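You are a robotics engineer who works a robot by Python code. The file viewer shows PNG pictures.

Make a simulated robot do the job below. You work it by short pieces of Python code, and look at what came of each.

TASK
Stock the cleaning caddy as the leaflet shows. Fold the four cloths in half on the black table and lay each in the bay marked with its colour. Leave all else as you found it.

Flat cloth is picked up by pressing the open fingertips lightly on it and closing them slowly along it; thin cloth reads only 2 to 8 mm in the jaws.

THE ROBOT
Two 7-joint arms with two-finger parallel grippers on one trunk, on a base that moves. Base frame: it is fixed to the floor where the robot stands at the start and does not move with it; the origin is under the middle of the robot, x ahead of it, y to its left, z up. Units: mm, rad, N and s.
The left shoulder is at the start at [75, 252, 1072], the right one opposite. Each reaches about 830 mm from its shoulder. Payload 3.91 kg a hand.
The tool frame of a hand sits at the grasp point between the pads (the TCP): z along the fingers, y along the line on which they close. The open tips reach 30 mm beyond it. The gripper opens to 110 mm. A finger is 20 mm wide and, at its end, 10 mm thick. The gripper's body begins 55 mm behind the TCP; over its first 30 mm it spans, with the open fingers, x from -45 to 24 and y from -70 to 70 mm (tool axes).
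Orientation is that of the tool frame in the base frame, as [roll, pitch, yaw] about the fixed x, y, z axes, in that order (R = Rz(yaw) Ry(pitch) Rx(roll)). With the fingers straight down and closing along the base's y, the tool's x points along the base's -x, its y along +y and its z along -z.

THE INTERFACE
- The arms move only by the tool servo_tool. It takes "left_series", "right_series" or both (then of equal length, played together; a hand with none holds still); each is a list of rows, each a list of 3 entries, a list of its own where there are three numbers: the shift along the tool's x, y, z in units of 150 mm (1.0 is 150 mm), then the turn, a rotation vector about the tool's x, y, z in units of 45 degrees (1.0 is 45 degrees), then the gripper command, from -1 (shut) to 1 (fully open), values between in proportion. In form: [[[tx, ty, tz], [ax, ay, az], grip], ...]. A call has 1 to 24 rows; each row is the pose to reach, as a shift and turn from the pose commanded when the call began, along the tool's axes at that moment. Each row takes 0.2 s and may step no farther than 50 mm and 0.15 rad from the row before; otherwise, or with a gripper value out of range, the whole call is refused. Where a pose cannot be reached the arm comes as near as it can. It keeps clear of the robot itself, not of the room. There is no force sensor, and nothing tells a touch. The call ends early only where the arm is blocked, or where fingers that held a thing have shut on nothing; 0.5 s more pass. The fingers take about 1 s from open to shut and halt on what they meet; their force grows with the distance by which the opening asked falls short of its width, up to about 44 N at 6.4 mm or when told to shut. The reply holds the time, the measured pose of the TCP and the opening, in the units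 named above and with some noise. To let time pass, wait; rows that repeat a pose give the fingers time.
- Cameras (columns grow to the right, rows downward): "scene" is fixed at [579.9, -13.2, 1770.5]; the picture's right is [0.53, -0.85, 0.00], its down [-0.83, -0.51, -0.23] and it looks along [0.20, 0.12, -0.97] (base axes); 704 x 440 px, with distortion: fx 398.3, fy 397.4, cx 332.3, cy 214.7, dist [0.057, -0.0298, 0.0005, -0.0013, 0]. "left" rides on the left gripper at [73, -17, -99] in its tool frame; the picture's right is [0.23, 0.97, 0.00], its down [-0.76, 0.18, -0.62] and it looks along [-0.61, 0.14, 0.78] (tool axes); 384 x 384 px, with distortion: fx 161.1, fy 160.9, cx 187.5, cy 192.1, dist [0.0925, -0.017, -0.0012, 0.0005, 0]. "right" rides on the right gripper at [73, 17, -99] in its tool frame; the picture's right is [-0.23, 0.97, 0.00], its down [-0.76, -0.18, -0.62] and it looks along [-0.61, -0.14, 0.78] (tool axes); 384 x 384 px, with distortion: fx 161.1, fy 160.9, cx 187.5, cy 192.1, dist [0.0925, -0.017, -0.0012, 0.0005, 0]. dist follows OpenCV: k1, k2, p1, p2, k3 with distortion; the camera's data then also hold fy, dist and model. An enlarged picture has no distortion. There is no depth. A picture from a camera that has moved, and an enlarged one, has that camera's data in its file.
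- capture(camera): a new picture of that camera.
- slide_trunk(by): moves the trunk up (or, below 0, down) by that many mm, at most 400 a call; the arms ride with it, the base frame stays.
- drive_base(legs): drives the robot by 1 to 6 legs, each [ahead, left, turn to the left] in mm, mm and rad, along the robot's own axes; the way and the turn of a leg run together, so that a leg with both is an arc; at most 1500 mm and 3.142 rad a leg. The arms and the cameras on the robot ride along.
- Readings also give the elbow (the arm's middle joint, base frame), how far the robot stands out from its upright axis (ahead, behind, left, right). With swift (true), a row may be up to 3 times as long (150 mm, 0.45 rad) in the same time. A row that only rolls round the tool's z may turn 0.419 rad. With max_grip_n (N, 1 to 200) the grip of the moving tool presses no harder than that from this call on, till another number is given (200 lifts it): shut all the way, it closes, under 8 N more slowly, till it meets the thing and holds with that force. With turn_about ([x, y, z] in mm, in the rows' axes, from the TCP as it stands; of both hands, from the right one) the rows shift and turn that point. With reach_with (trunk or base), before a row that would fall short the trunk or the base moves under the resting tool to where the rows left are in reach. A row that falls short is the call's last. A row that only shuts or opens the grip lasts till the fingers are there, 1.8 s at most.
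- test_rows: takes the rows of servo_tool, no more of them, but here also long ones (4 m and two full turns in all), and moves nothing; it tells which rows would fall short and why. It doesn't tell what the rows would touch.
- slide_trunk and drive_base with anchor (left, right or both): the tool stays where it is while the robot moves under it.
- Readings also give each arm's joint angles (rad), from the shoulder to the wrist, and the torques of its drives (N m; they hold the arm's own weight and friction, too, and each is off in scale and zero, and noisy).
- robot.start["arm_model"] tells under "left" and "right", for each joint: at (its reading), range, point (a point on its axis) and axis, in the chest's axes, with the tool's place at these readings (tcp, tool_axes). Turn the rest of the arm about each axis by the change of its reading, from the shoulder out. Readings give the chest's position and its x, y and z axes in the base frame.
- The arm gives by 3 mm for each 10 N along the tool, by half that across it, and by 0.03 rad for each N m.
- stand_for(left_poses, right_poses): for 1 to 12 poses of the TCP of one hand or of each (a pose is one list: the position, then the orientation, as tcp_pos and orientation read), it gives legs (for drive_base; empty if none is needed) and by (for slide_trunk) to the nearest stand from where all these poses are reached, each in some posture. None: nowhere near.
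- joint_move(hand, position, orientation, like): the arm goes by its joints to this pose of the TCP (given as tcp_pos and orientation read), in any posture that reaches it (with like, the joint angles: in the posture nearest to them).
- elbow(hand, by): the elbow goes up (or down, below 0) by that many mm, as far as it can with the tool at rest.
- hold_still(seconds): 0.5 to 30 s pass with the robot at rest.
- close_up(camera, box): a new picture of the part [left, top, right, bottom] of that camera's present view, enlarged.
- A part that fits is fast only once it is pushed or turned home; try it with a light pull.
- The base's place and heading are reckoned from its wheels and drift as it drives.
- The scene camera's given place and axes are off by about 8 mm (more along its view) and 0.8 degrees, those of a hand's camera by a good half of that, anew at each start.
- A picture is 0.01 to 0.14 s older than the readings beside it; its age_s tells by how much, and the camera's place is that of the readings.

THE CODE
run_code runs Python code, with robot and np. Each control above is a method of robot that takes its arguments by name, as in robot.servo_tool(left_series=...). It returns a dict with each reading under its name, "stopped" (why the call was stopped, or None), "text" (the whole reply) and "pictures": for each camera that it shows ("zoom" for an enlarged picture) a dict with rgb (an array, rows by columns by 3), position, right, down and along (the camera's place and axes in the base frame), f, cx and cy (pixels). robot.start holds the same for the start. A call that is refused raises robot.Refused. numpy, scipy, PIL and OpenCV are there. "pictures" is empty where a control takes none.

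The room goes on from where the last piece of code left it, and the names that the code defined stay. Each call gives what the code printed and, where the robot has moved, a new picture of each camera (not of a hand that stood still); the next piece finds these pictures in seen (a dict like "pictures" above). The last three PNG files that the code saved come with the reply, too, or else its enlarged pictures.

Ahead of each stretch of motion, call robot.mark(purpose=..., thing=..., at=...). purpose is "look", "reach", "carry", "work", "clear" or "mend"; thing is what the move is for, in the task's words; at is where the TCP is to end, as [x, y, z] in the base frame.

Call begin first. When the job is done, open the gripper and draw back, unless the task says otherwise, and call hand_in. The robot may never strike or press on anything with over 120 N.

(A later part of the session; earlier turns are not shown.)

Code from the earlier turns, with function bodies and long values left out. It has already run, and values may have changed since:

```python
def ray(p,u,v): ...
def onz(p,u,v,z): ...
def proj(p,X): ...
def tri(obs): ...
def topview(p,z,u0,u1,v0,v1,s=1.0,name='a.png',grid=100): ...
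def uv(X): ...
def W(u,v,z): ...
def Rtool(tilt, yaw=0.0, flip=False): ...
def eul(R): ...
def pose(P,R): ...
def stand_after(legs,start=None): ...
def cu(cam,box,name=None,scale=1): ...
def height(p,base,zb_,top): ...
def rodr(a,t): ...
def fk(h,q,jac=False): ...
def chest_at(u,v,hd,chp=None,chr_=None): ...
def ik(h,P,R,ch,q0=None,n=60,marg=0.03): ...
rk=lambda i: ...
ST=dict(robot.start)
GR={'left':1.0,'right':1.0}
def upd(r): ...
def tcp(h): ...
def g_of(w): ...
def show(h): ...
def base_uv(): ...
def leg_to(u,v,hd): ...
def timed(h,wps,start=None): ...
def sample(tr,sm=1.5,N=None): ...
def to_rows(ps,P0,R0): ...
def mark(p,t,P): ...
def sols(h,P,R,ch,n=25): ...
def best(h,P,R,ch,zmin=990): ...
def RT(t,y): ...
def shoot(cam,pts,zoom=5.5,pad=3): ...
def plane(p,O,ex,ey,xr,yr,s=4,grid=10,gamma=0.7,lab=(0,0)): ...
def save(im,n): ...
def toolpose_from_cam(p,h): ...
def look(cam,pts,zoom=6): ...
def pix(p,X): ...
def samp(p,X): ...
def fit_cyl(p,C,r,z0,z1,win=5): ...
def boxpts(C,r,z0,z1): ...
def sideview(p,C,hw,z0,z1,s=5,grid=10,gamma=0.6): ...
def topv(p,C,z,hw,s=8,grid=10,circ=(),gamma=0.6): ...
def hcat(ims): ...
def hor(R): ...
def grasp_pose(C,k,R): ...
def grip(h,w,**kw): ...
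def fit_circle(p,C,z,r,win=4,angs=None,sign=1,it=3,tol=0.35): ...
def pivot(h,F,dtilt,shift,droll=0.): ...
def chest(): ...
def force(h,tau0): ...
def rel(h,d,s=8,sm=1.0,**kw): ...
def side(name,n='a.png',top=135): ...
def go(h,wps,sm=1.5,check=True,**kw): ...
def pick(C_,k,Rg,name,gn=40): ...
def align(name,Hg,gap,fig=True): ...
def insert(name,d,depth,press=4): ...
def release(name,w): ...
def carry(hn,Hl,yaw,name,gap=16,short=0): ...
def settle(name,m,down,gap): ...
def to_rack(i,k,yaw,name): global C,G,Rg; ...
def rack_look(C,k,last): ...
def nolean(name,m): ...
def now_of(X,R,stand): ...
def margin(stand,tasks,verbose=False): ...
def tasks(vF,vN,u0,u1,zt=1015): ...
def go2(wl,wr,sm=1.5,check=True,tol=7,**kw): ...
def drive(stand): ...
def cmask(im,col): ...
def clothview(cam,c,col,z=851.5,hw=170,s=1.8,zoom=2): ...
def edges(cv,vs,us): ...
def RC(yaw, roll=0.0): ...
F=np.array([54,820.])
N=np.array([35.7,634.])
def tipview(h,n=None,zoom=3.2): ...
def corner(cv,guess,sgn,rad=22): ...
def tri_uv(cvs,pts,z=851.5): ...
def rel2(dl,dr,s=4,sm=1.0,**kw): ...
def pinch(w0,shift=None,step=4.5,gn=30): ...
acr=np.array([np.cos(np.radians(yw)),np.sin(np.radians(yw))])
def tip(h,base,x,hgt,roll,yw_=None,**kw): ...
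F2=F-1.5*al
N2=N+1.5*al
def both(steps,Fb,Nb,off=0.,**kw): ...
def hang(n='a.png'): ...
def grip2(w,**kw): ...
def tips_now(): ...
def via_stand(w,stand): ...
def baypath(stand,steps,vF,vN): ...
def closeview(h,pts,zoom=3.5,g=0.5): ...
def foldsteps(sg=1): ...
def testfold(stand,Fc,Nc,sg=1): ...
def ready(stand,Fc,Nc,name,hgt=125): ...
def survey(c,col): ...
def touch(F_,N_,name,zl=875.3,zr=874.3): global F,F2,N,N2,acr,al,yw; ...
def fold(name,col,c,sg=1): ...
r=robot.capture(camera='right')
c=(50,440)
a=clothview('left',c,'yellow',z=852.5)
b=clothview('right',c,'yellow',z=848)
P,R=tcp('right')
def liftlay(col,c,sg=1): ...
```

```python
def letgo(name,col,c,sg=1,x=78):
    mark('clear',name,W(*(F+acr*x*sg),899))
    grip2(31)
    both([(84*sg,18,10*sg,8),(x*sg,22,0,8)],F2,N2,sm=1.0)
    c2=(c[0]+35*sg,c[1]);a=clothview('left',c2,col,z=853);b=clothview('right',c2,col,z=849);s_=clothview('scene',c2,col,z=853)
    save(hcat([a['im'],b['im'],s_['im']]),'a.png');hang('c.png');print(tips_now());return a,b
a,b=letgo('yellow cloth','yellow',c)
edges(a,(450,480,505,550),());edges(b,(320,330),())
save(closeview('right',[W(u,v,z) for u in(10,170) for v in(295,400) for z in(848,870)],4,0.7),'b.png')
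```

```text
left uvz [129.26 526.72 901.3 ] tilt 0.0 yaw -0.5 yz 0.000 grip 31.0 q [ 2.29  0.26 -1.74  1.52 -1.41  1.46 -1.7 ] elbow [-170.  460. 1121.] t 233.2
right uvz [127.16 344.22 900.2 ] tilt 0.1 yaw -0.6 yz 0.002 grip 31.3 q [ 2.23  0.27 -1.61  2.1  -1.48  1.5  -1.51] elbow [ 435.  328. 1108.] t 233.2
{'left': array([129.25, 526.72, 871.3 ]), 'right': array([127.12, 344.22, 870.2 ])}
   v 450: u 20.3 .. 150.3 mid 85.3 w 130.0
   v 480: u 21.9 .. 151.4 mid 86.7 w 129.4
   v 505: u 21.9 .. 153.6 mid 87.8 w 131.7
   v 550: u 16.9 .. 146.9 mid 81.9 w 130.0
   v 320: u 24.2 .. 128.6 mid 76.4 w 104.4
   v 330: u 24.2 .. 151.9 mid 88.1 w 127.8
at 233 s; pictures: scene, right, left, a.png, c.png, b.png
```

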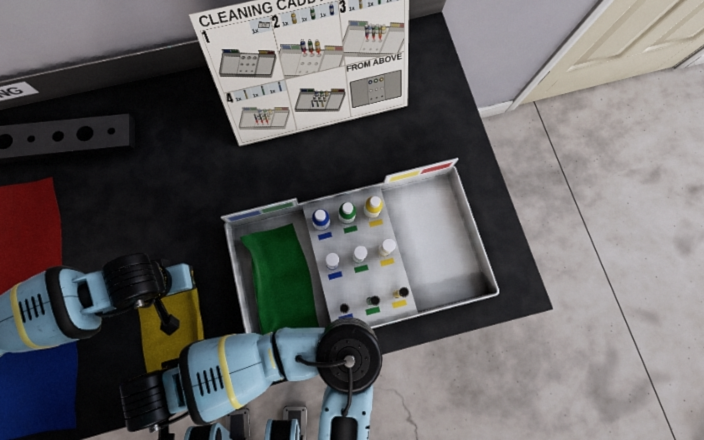

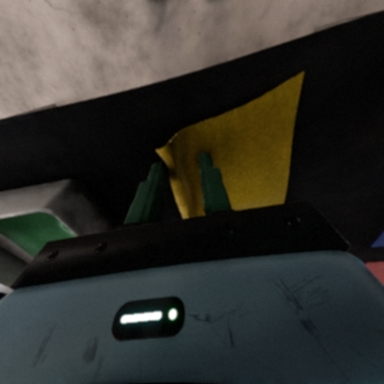

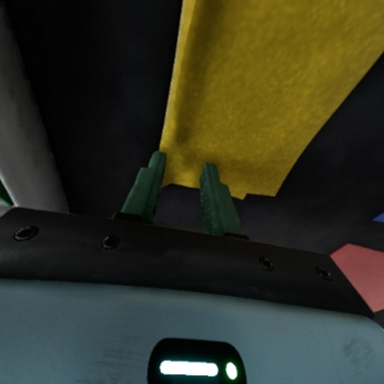

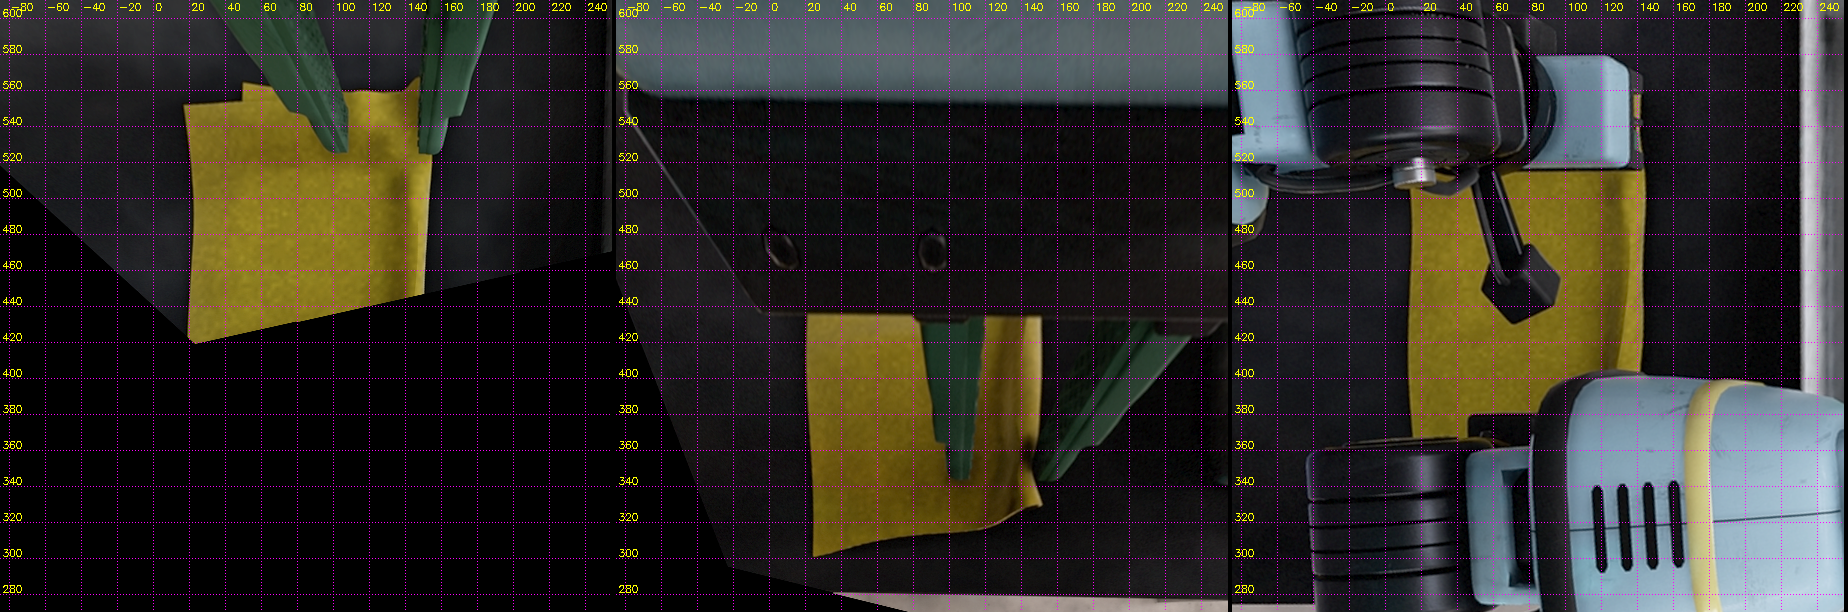

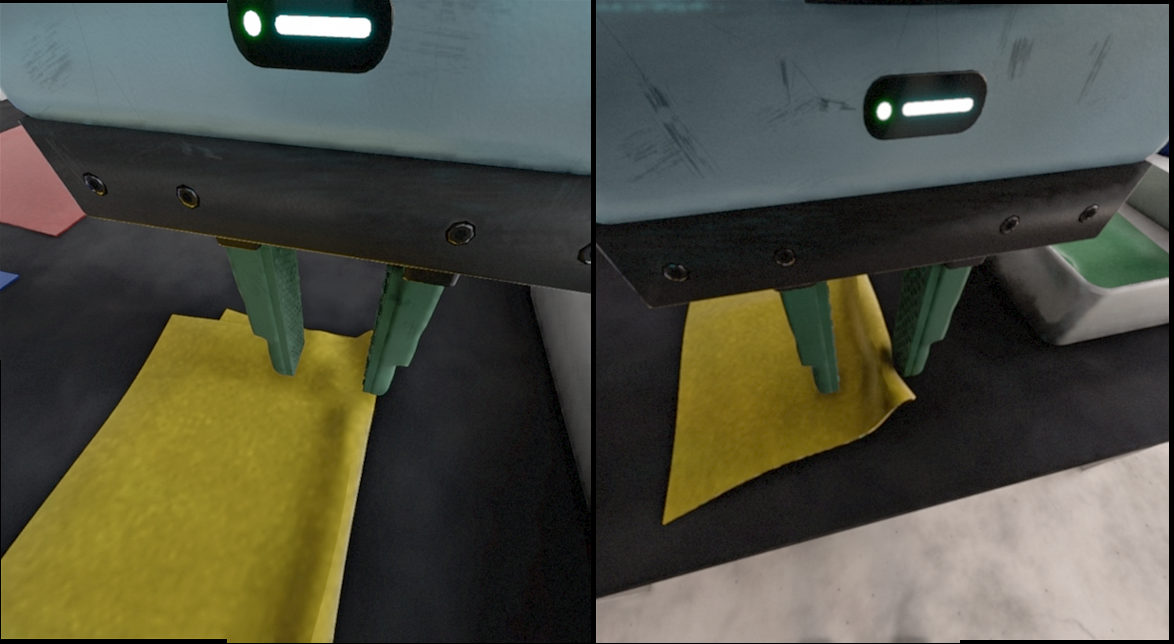

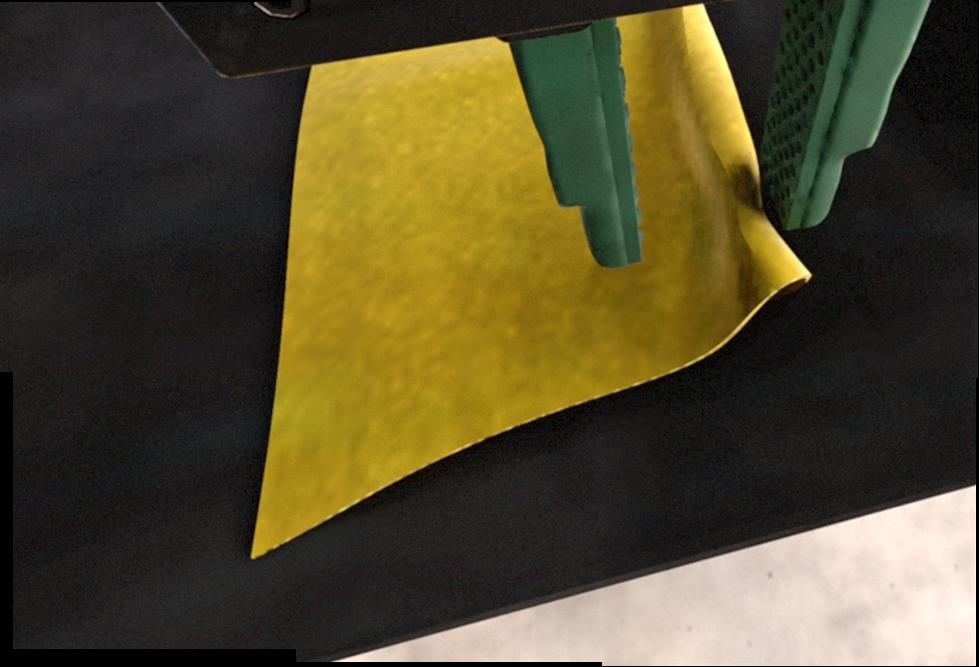

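```python
def regrasp(name,spec,sg=1,gn=30,zoff=-2.5):
    """spec[h]=(outer pad u, v, opening, k): k=+1 inner finger travels, -1 outer finger travels"""
    wp={}
    for h,(uo,v,w0,k_) in spec.items():
        b=np.array([uo,v])-sg*acr*(w0+4)/2
        wp[h]=[tip(h,b,0,14,2*sg,s=8,w=w0,T=1),tip(h,b,0,4,3*sg,s=8),tip(h,b,0,zoff,3*sg,s=5)]
    mark('reach',name,wp['left'][-1]['P'])
    go2(wp['left'],wp['right'],sm=1.0,check=False)
    seq={h:list(np.arange(s[2]-3.6,12.3,-3.6)) for h,s in spec.items()};n=max(len(s) for s in seq.values());ser={}
    for h,(uo,v,w0,k_) in spec.items():
        P,R=tcp(h);ws=[w0]*(n-len(seq[h]))+seq[h]+[0,0];rows=[]
        for w in ws:
            d=W(*acr,0)*sg*k_*(w0-max(w,4))/2
            rows.append([[float(x) for x in R.T@d/150],[0,0,0],-1. if w<=0 else g_of(w)])
        ser[h+'_series']=rows;GR[h]=-1.
    upd(robot.servo_tool(**ser,max_grip_n=gn));show('left');show('right');print(tips_now())
regrasp('yellow cloth',{'left':(154,527,30,1),'right':(146,344.5,21,-1)})
c2=(85,440);a=clothview('left',c2,'yellow',z=853);b=clothview('right',c2,'yellow',z=849)
save(hcat([a['im'],b['im']]),'a.png');hang('c.png');save(hcat([tipview('left'),tipview('right')]),'b.png')
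```

```text
left uvz [138.6  527.09 879.4 ] tilt 2.8 yaw -0.4 yz 0.049 grip 29.8 q [ 2.26  0.2  -1.77  1.46 -1.43  1.47 -1.7 ] elbow [-150.  460. 1111.] t 235.0
right uvz [134.87 343.99 878.6 ] tilt 2.7 yaw -0.2 yz 0.048 grip 20.5 q [ 2.18  0.32 -1.64  2.14 -1.55  1.45 -1.54] elbow [ 451.  323. 1089.] t 235.0
left uvz [151.26 527.18 879.1 ] tilt 3.3 yaw -0.4 yz 0.058 grip 0.0 q [ 2.25  0.16 -1.76  1.41 -1.42  1.48 -1.71] elbow [-136.  458. 1109.] t 236.7
right uvz [128.11 345.41 879.  ] tilt 2.6 yaw -0.4 yz 0.046 grip 2.5 q [ 2.2   0.29 -1.65  2.12 -1.55  1.44 -1.52] elbow [ 443.  327. 1094.] t 236.7
{'left': array([149.54, 527.25, 849.15]), 'right': array([126.74, 345.62, 849.03])}
at 237 s; pictures: scene, right, left, a.png, c.png, b.png
```

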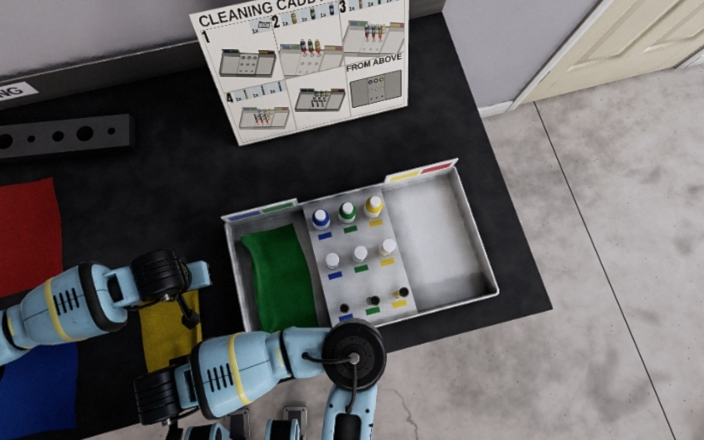

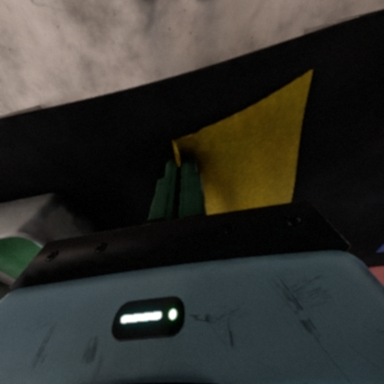

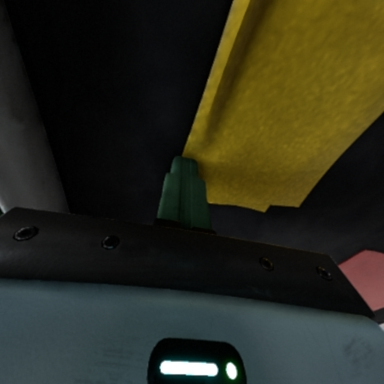

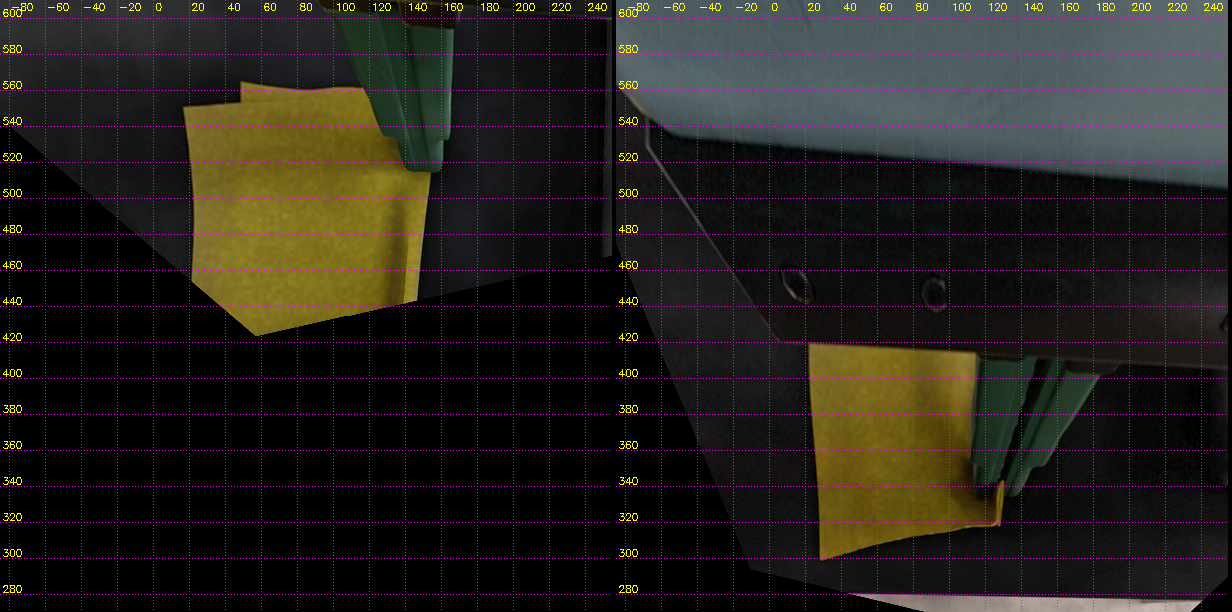

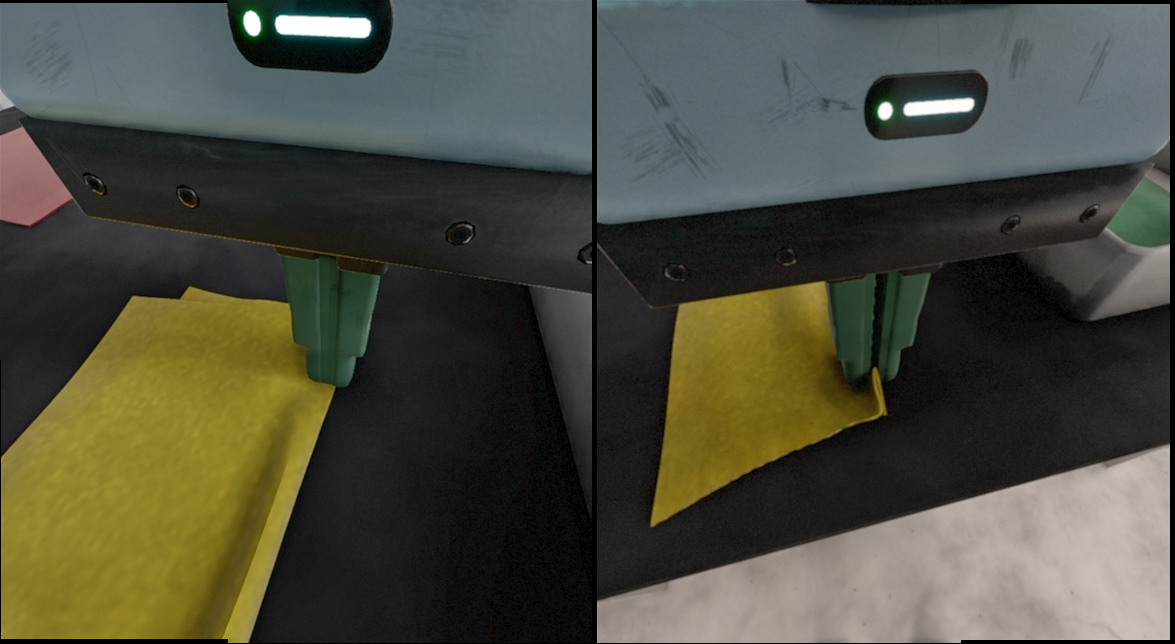

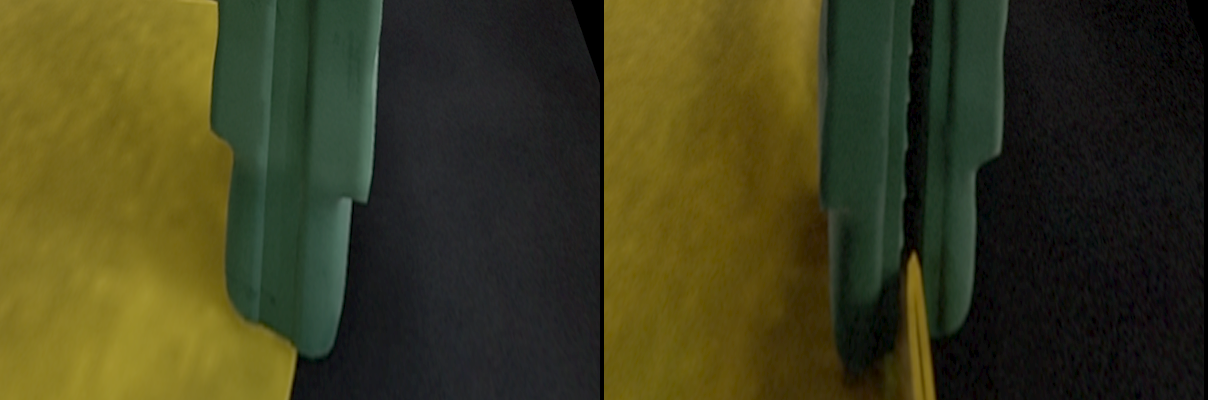

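```python
mark('mend','yellow cloth',W(138,527,879))
w0=29;b_=np.array([154.,527.])-acr*(w0+4)/2
go('left',[tip('left',np.array([149.5,527.]),0,11,1,s=7),tip('left',b_,0,13,-1,s=8,w=w0,T=2),tip('left',b_,0,5,-1,s=6),tip('left',b_,0,-1,-1,s=4)],sm=1.0,check=False)
i0=tipview('left')
def pinch1(h,w0,k_,sg=1,gn=30):
    P,R=tcp(h);rows=[]
    for w in list(np.arange(w0-3.4,12.1,-3.4))+[0,0]:
        d=W(*acr,0)*sg*k_*(w0-max(w,4))/2
        rows.append([[float(x) for x in R.T@d/150],[0,0,0],-1. if w<=0 else g_of(w)])
    GR[h]=-1.;upd(robot.servo_tool(**{h+'_series':rows},max_grip_n=gn));show(h)
print(tips_now())
pinch1('left',w0,1)
a=clothview('left',c2,'yellow',z=853);b=clothview('right',c2,'yellow',z=849)
save(hcat([a['im'],b['im']]),'a.png');hang('c.png');save(hcat([i0,tipview('left')]),'b.png');print(tips_now())
```

```text
left uvz [137.55 527.47 879.7 ] tilt 1.1 yaw -0.5 yz -0.019 grip 28.8 q [ 2.25  0.24 -1.76  1.5  -1.43  1.41 -1.7 ] elbow [-165.  461. 1110.] t 238.4
{'left': array([138.11, 527.52, 849.71]), 'right': array([126.23, 345.51, 849.03])}
left uvz [148.1  527.88 879.6 ] tilt 1.0 yaw -0.3 yz -0.018 grip 0.0 q [ 2.24  0.21 -1.75  1.46 -1.43  1.41 -1.71] elbow [-153.  460. 1108.] t 239.8
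{'left': array([148.62, 527.88, 849.6 ]), 'right': array([126.08, 345.37, 849.13])}
at 240 s; pictures: scene, left, a.png, c.png, b.png
```

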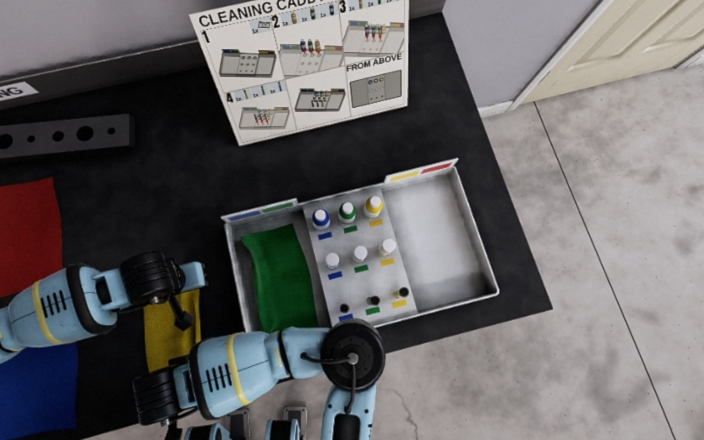

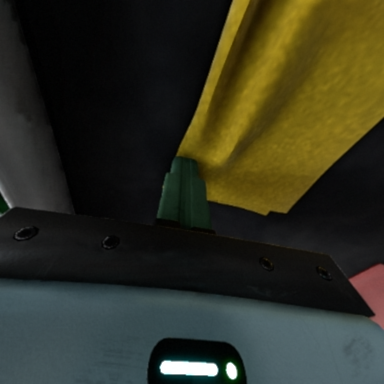

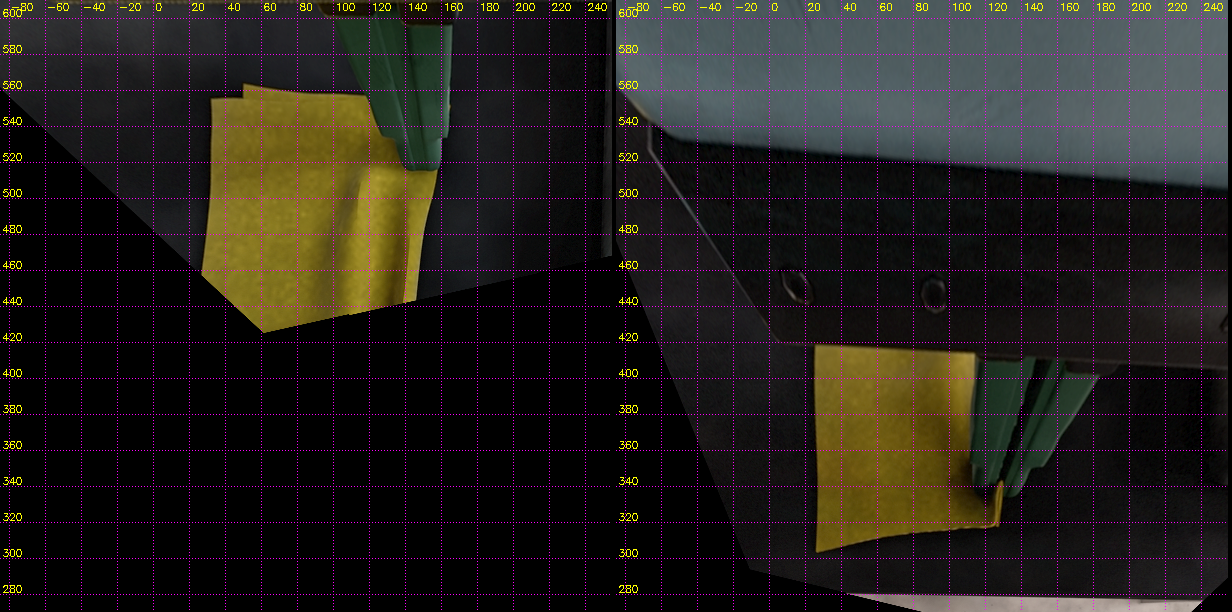

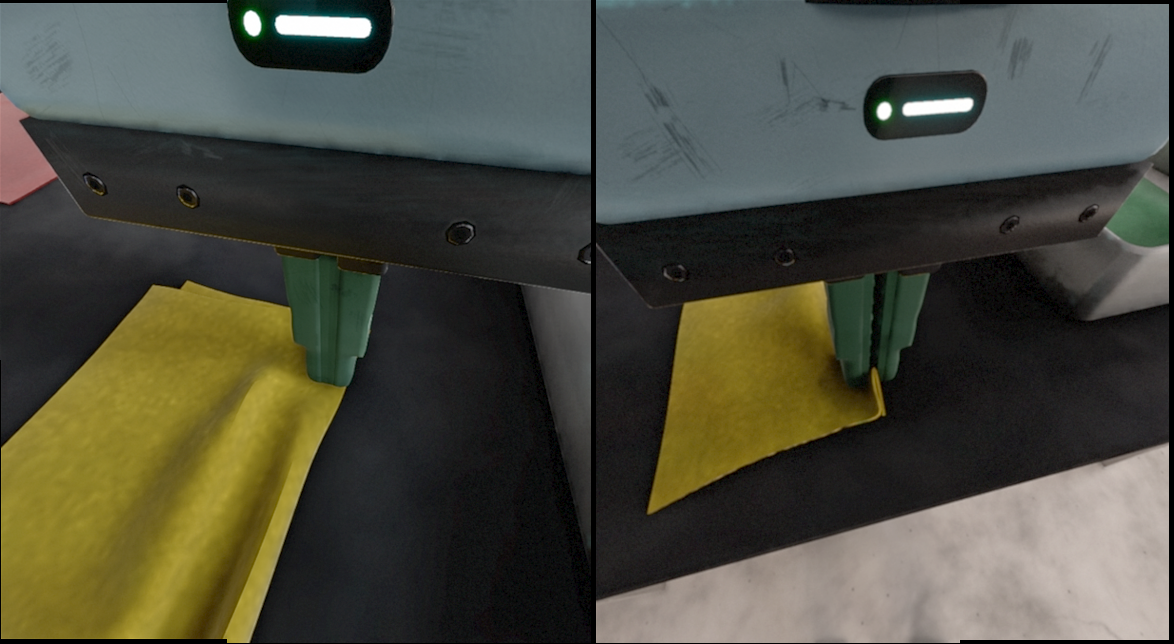

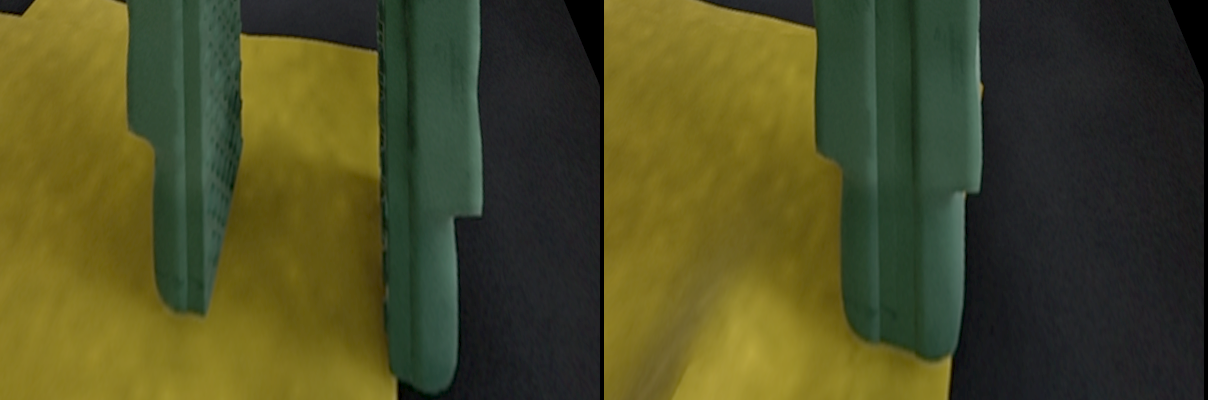

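```python
w0=33;b_=np.array([166.,527.])-acr*(w0+4)/2
go('left',[tip('left',np.array([148.6,527.5]),0,13,0,s=7),tip('left',b_,0,14,1.5,s=8,w=w0,T=2),tip('left',b_,0,5,1.5,s=6),tip('left',b_,0,-1,1.5,s=4)],sm=1.0,check=False)
i0=tipview('left');print(tips_now())
a=clothview('left',c2,'yellow',z=853);save(a['im'],'a.png');save(i0,'b.png')
```

```text
left uvz [150.25 526.07 878.9 ] tilt 1.3 yaw -0.3 yz 0.023 grip 33.2 q [ 2.24  0.18 -1.76  1.43 -1.42  1.45 -1.71] elbow [-144.  459. 1109.] t 241.7
{'left': array([149.57, 525.98, 848.91]), 'right': array([126.09, 345.3 , 849.13])}
at 242 s; pictures: scene, left, a.png, b.png
```

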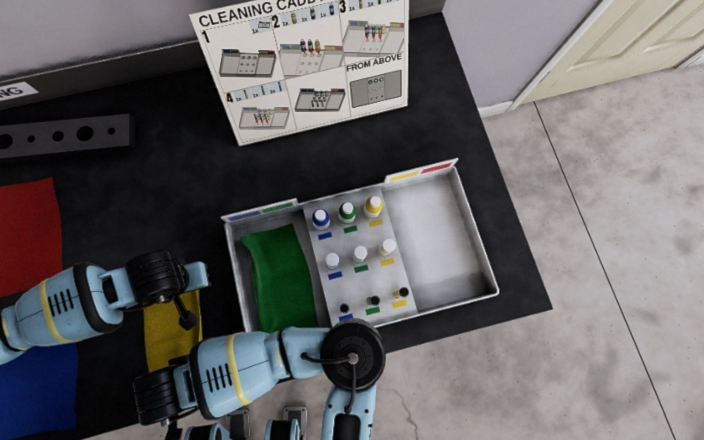

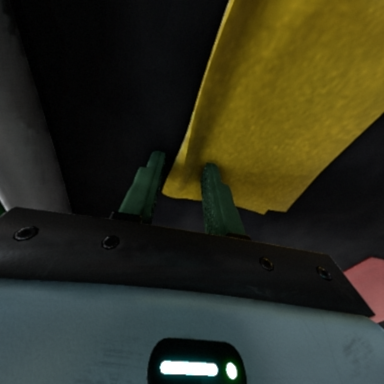

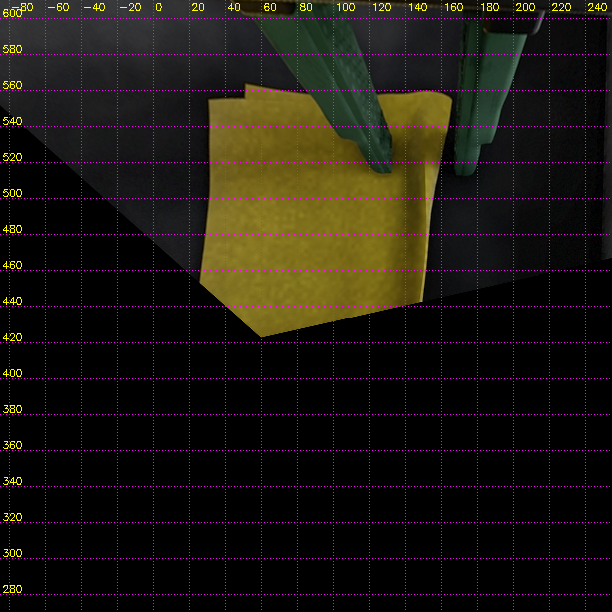

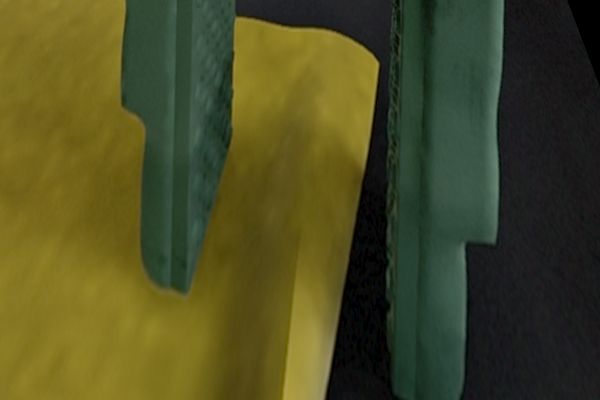

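```python
pinch1('left',w0,-0.6)
a=clothview('left',c2,'yellow',z=853);b=clothview('right',c2,'yellow',z=849)
save(hcat([a['im'],b['im']]),'a.png');hang('c.png');print(tips_now())
```

```text
left uvz [145.07 525.4  879.6 ] tilt 0.7 yaw -0.9 yz 0.013 grip 5.3 q [ 2.25  0.21 -1.76  1.46 -1.43  1.44 -1.71] elbow [-153.  460. 1109.] t 243.4
{'left': array([144.7 , 525.46, 849.6 ]), 'right': array([126.17, 345.3 , 849.13])}
at 243 s; pictures: scene, left, a.png, c.png
```

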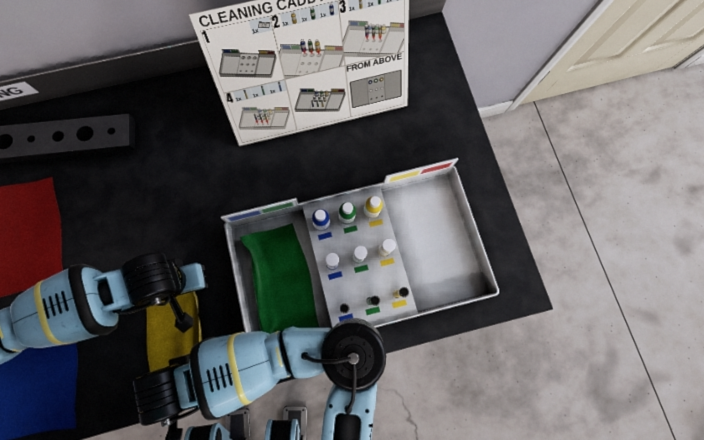

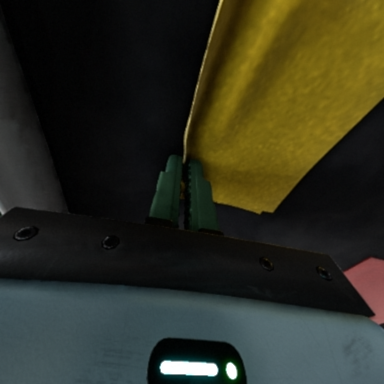

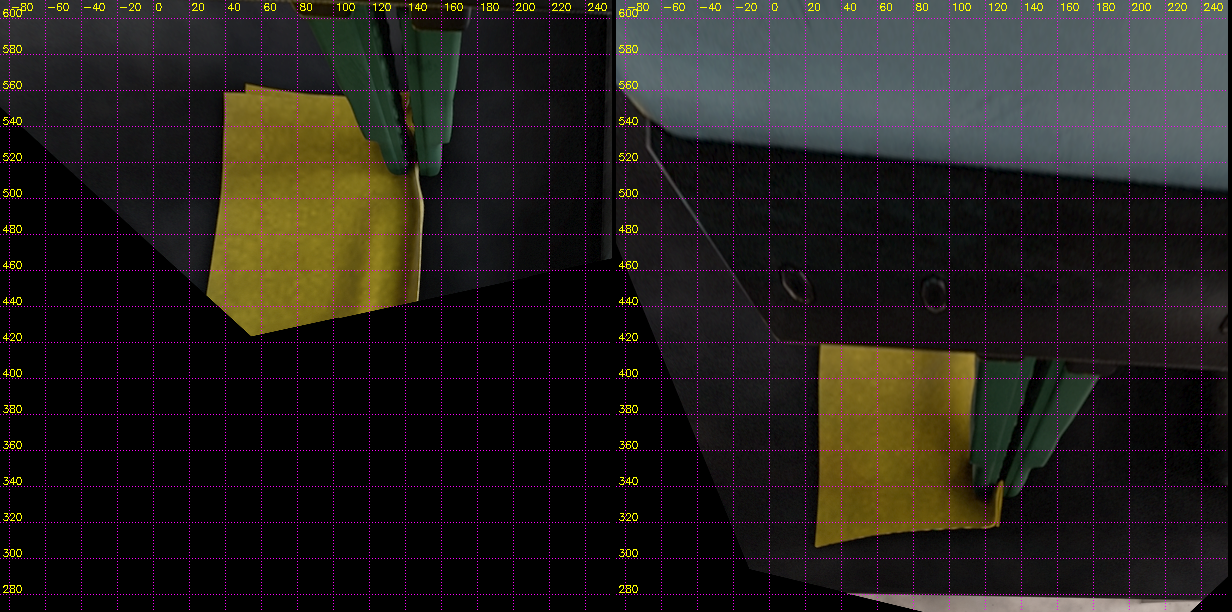

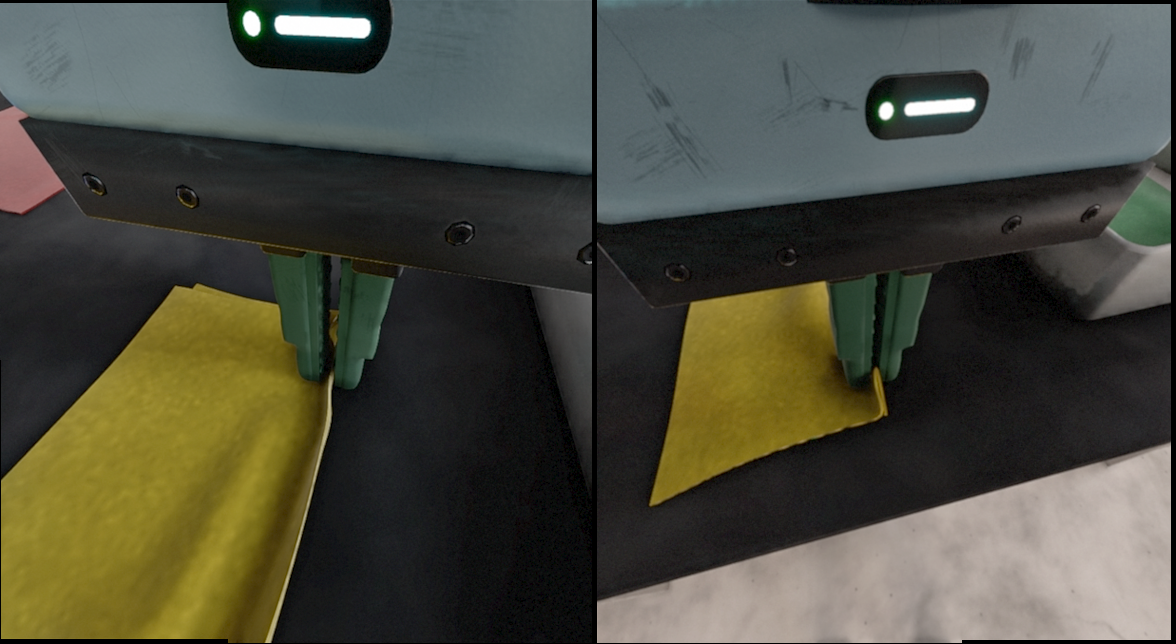

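```python
T=tips_now();Fb=T['left'][:2];Nb=T['right'][:2];SP=np.linalg.norm(Fb-Nb);print(SP)
def baypath(stand,steps,Fb,Nb):
    return ([via_stand(tip('left',np.array(Fb,float),u,h_,r_,yw_=0,s=s),stand) for u,h_,r_,s in steps],
            [via_stand(tip('right',np.array(Nb,float),u,h_,r_,yw_=0,s=s),stand) for u,h_,r_,s in steps])
l0=[tip('left',Fb,-10,60,0,s=18),tip('left',Fb,-25,130,0,s=25)];r0=[tip('right',Nb,-10,60,0,s=18),tip('right',Nb,-25,130,0,s=25)]
FB=(4,570);NB=(-4,570-SP+.5)
for st in ((640,45,-12),(620,40,-12),(600,40,-12),(620,25,-12)):
    l,r=baypath(st,[(640,272,0,32),(622,130,10,30),(730,12,13,30)],FB,NB)
    print(st,end=' ');go2(l0+l,r0+r,test=True)
```

```text
181.1181936250758
(640, 45, -12) 23 rows; every row is in reach
(620, 40, -12) 23 rows; every row is in reach
(600, 40, -12) 23 rows; every row is in reach
(620, 25, -12) 23 rows; every row is in reach
at 243 s; pictures: scene
```

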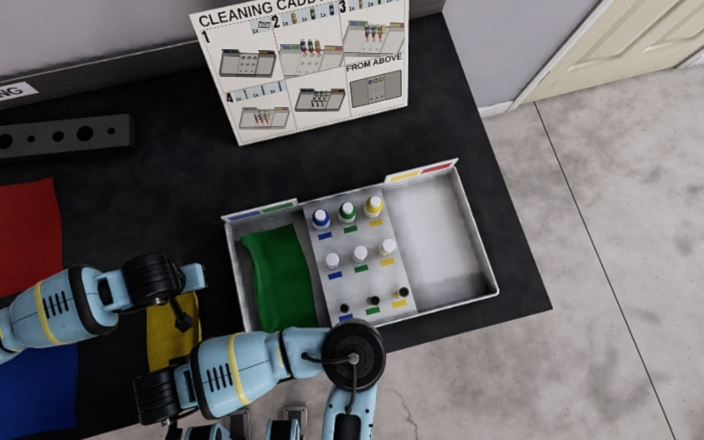

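```python
SR=(600,40,-12)
l,r=baypath(SR,[(645,276,0,32)],FB,NB)
mark('carry','yellow cloth',W(735,570,892))
go2(l0+l,r0+r,tol=9)
hang('b.png')
assert min(ST['left_grip_width'],ST['right_grip_width'])>1.4
drive(SR)
c3=(680,480)
a=clothview('left',c3,'green',z=886,hw=180);b=clothview('right',c3,'green',z=881,hw=180);s_=clothview('scene',c3,'green',z=886,hw=180)
save(hcat([a['im'],b['im'],s_['im']]),'a.png');hang('c.png');print(tips_now())
```

```text
left uvz [  99.13  530.26 1151.  ] tilt 0.6 yaw -0.0 yz 0.009 grip 2.2 q [ 2.64  0.23 -1.54  1.21 -1.14  1.89 -1.87] elbow [-167.  420. 1236.] t 246.6
right uvz [  91.18  348.38 1150.6 ] tilt 0.3 yaw -0.1 yz 0.006 grip 2.5 q [ 2.62  0.12 -1.25  1.67 -1.02  1.85 -1.64] elbow [ 380.  302. 1240.] t 246.6
base [606.36  41.13 -12.58] None
left uvz [ 665.4   568.42 1150.9 ] tilt 0.6 yaw -0.4 yz 0.009 grip 2.2 q [ 2.63  0.23 -1.54  1.21 -1.14  1.89 -1.87] elbow [ 397.  461. 1237.] t 253.1
right uvz [ 655.68  386.37 1150.8 ] tilt 0.3 yaw -0.5 yz 0.006 grip 2.5 q [ 2.54  0.09 -1.16  1.67 -1.08  1.93 -1.59] elbow [ 938.  351. 1219.] t 253.1
{'left': array([ 665.14,  568.28, 1120.9 ]), 'right': array([ 655.51,  386.37, 1120.8 ])}
at 253 s; pictures: scene, right, left, b.png, a.png, c.png
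```

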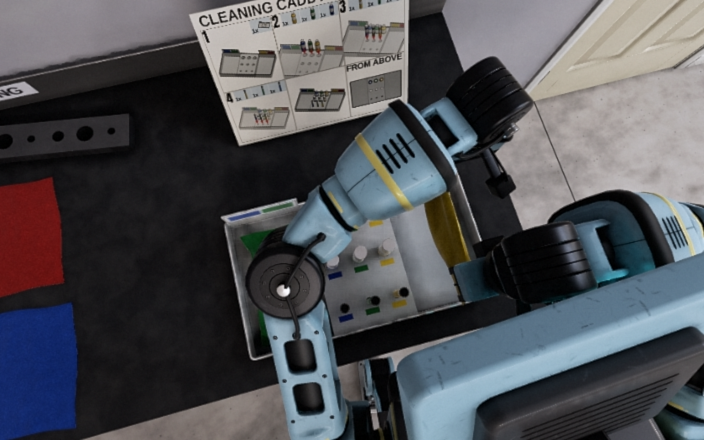

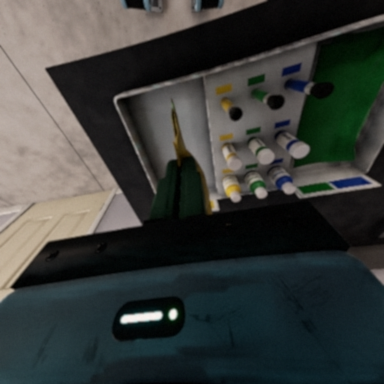

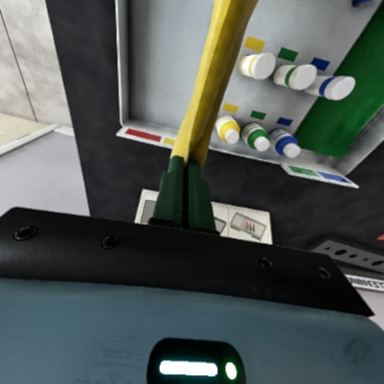

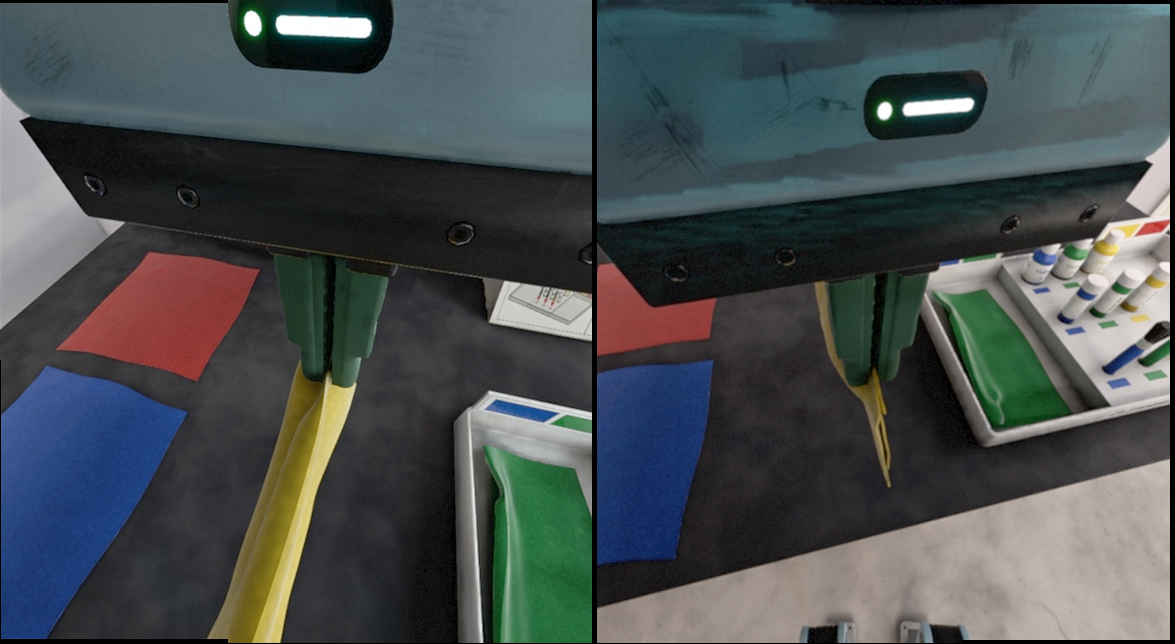

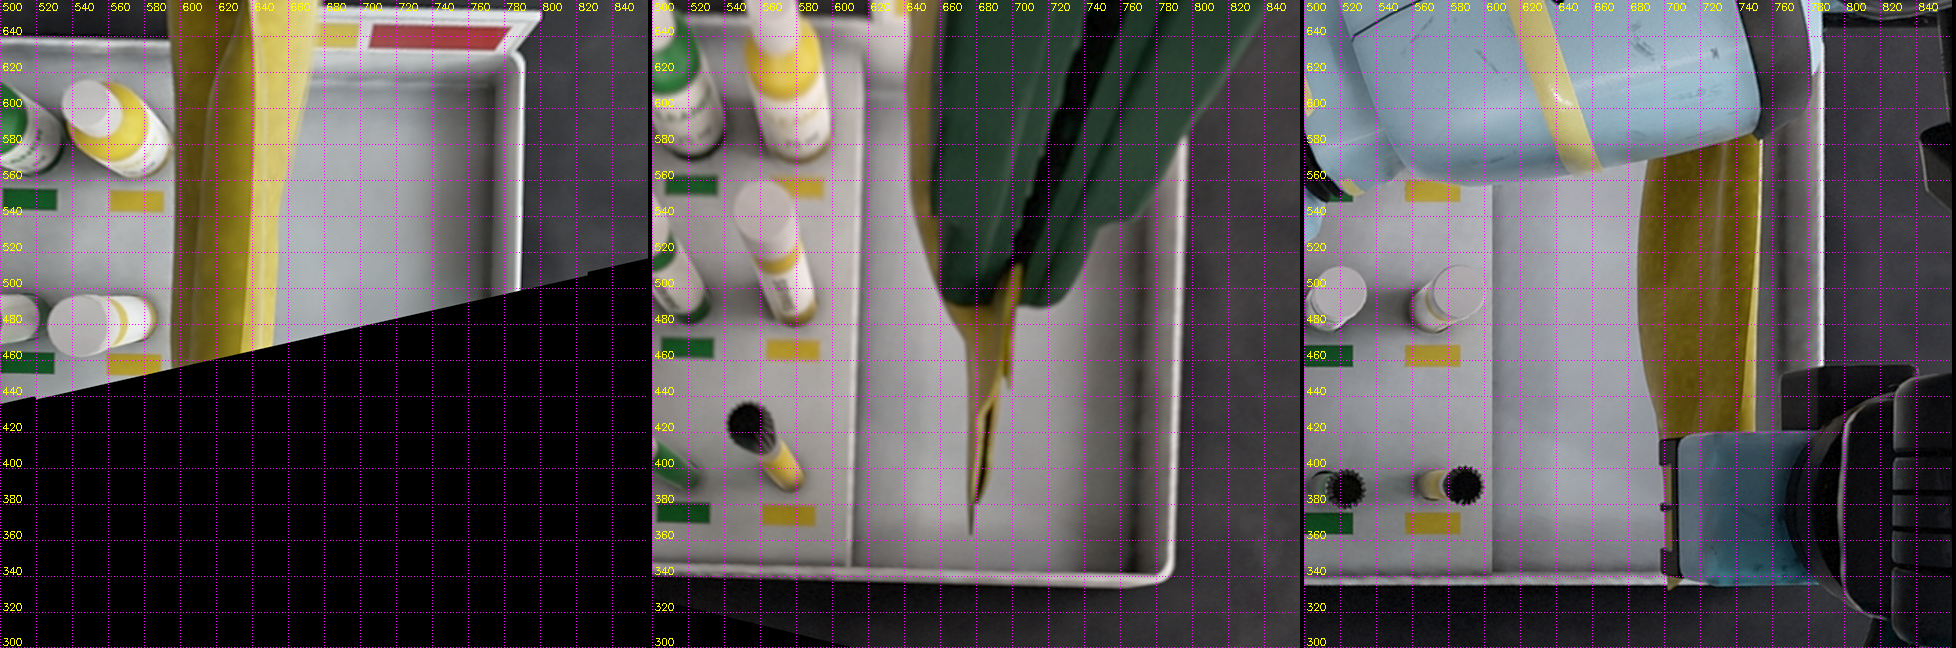

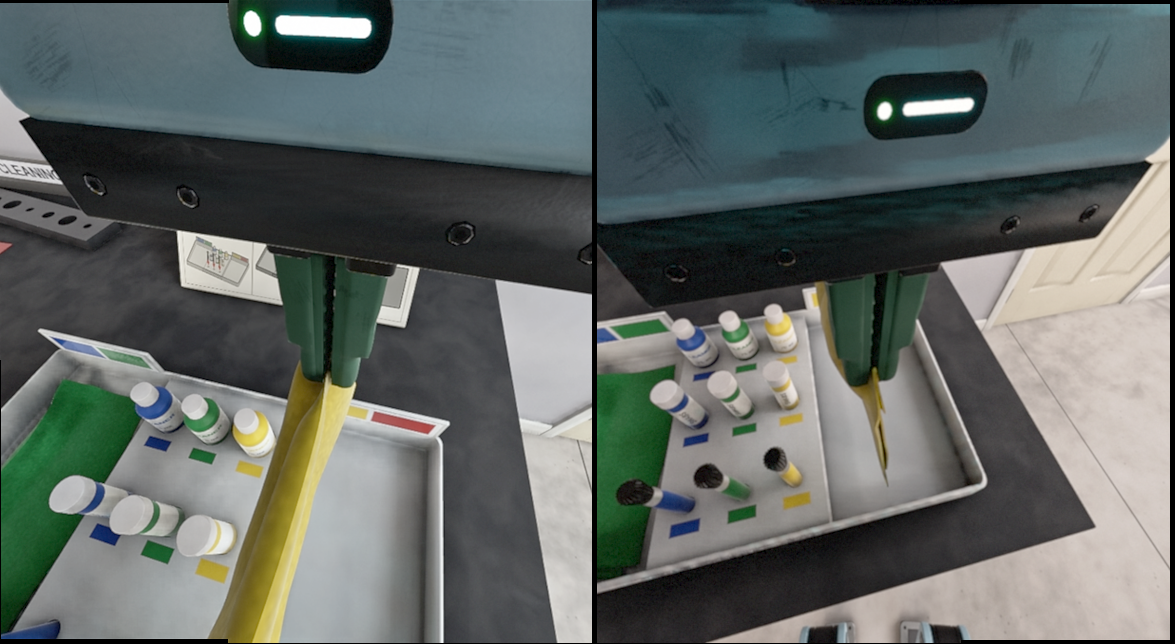

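```python
Fb=np.array([8.,571.]);Nb=np.array([2.,389.5]);yw=0.;acr=np.array([1.,0])
both([(632,175,7,30),(620,128,10,20),(625,113,11,16),(646,99,12,20),(678,75,13,22),(708,45,13,22),(723,23,13,16),(729,13,13,9)],Fb,Nb,sm=1.2)
def bayview(c3,col,z=856):
    a=clothview('left',c3,col,z=z,hw=180);b=clothview('right',c3,col,z=z-3,hw=180);s_=clothview('scene',c3,col,z=z,hw=180)
    save(hcat([a['im'],b['im'],s_['im']]),'a.png');hang('c.png');print(tips_now());return a,b
bayview(c3,'yellow');
```

```text
left uvz [743.03 570.53 890.8 ] tilt 13.0 yaw 0.0 yz 0.225 grip 2.2 q [ 2.26 -0.04 -1.79  1.14 -1.39  1.65 -1.77] elbow [ 493.  481. 1113.] t 257.0
right uvz [738.   389.51 890.  ] tilt 13.0 yaw -0.0 yz 0.225 grip 2.5 q [ 2.1   0.55 -1.55  2.2  -1.54  1.37 -1.72] elbow [1081.  317. 1069.] t 257.0
{'left': array([736.29, 570.59, 861.57]), 'right': array([731.26, 389.45, 860.77])}
at 257 s; pictures: scene, right, left, a.png, c.png
```

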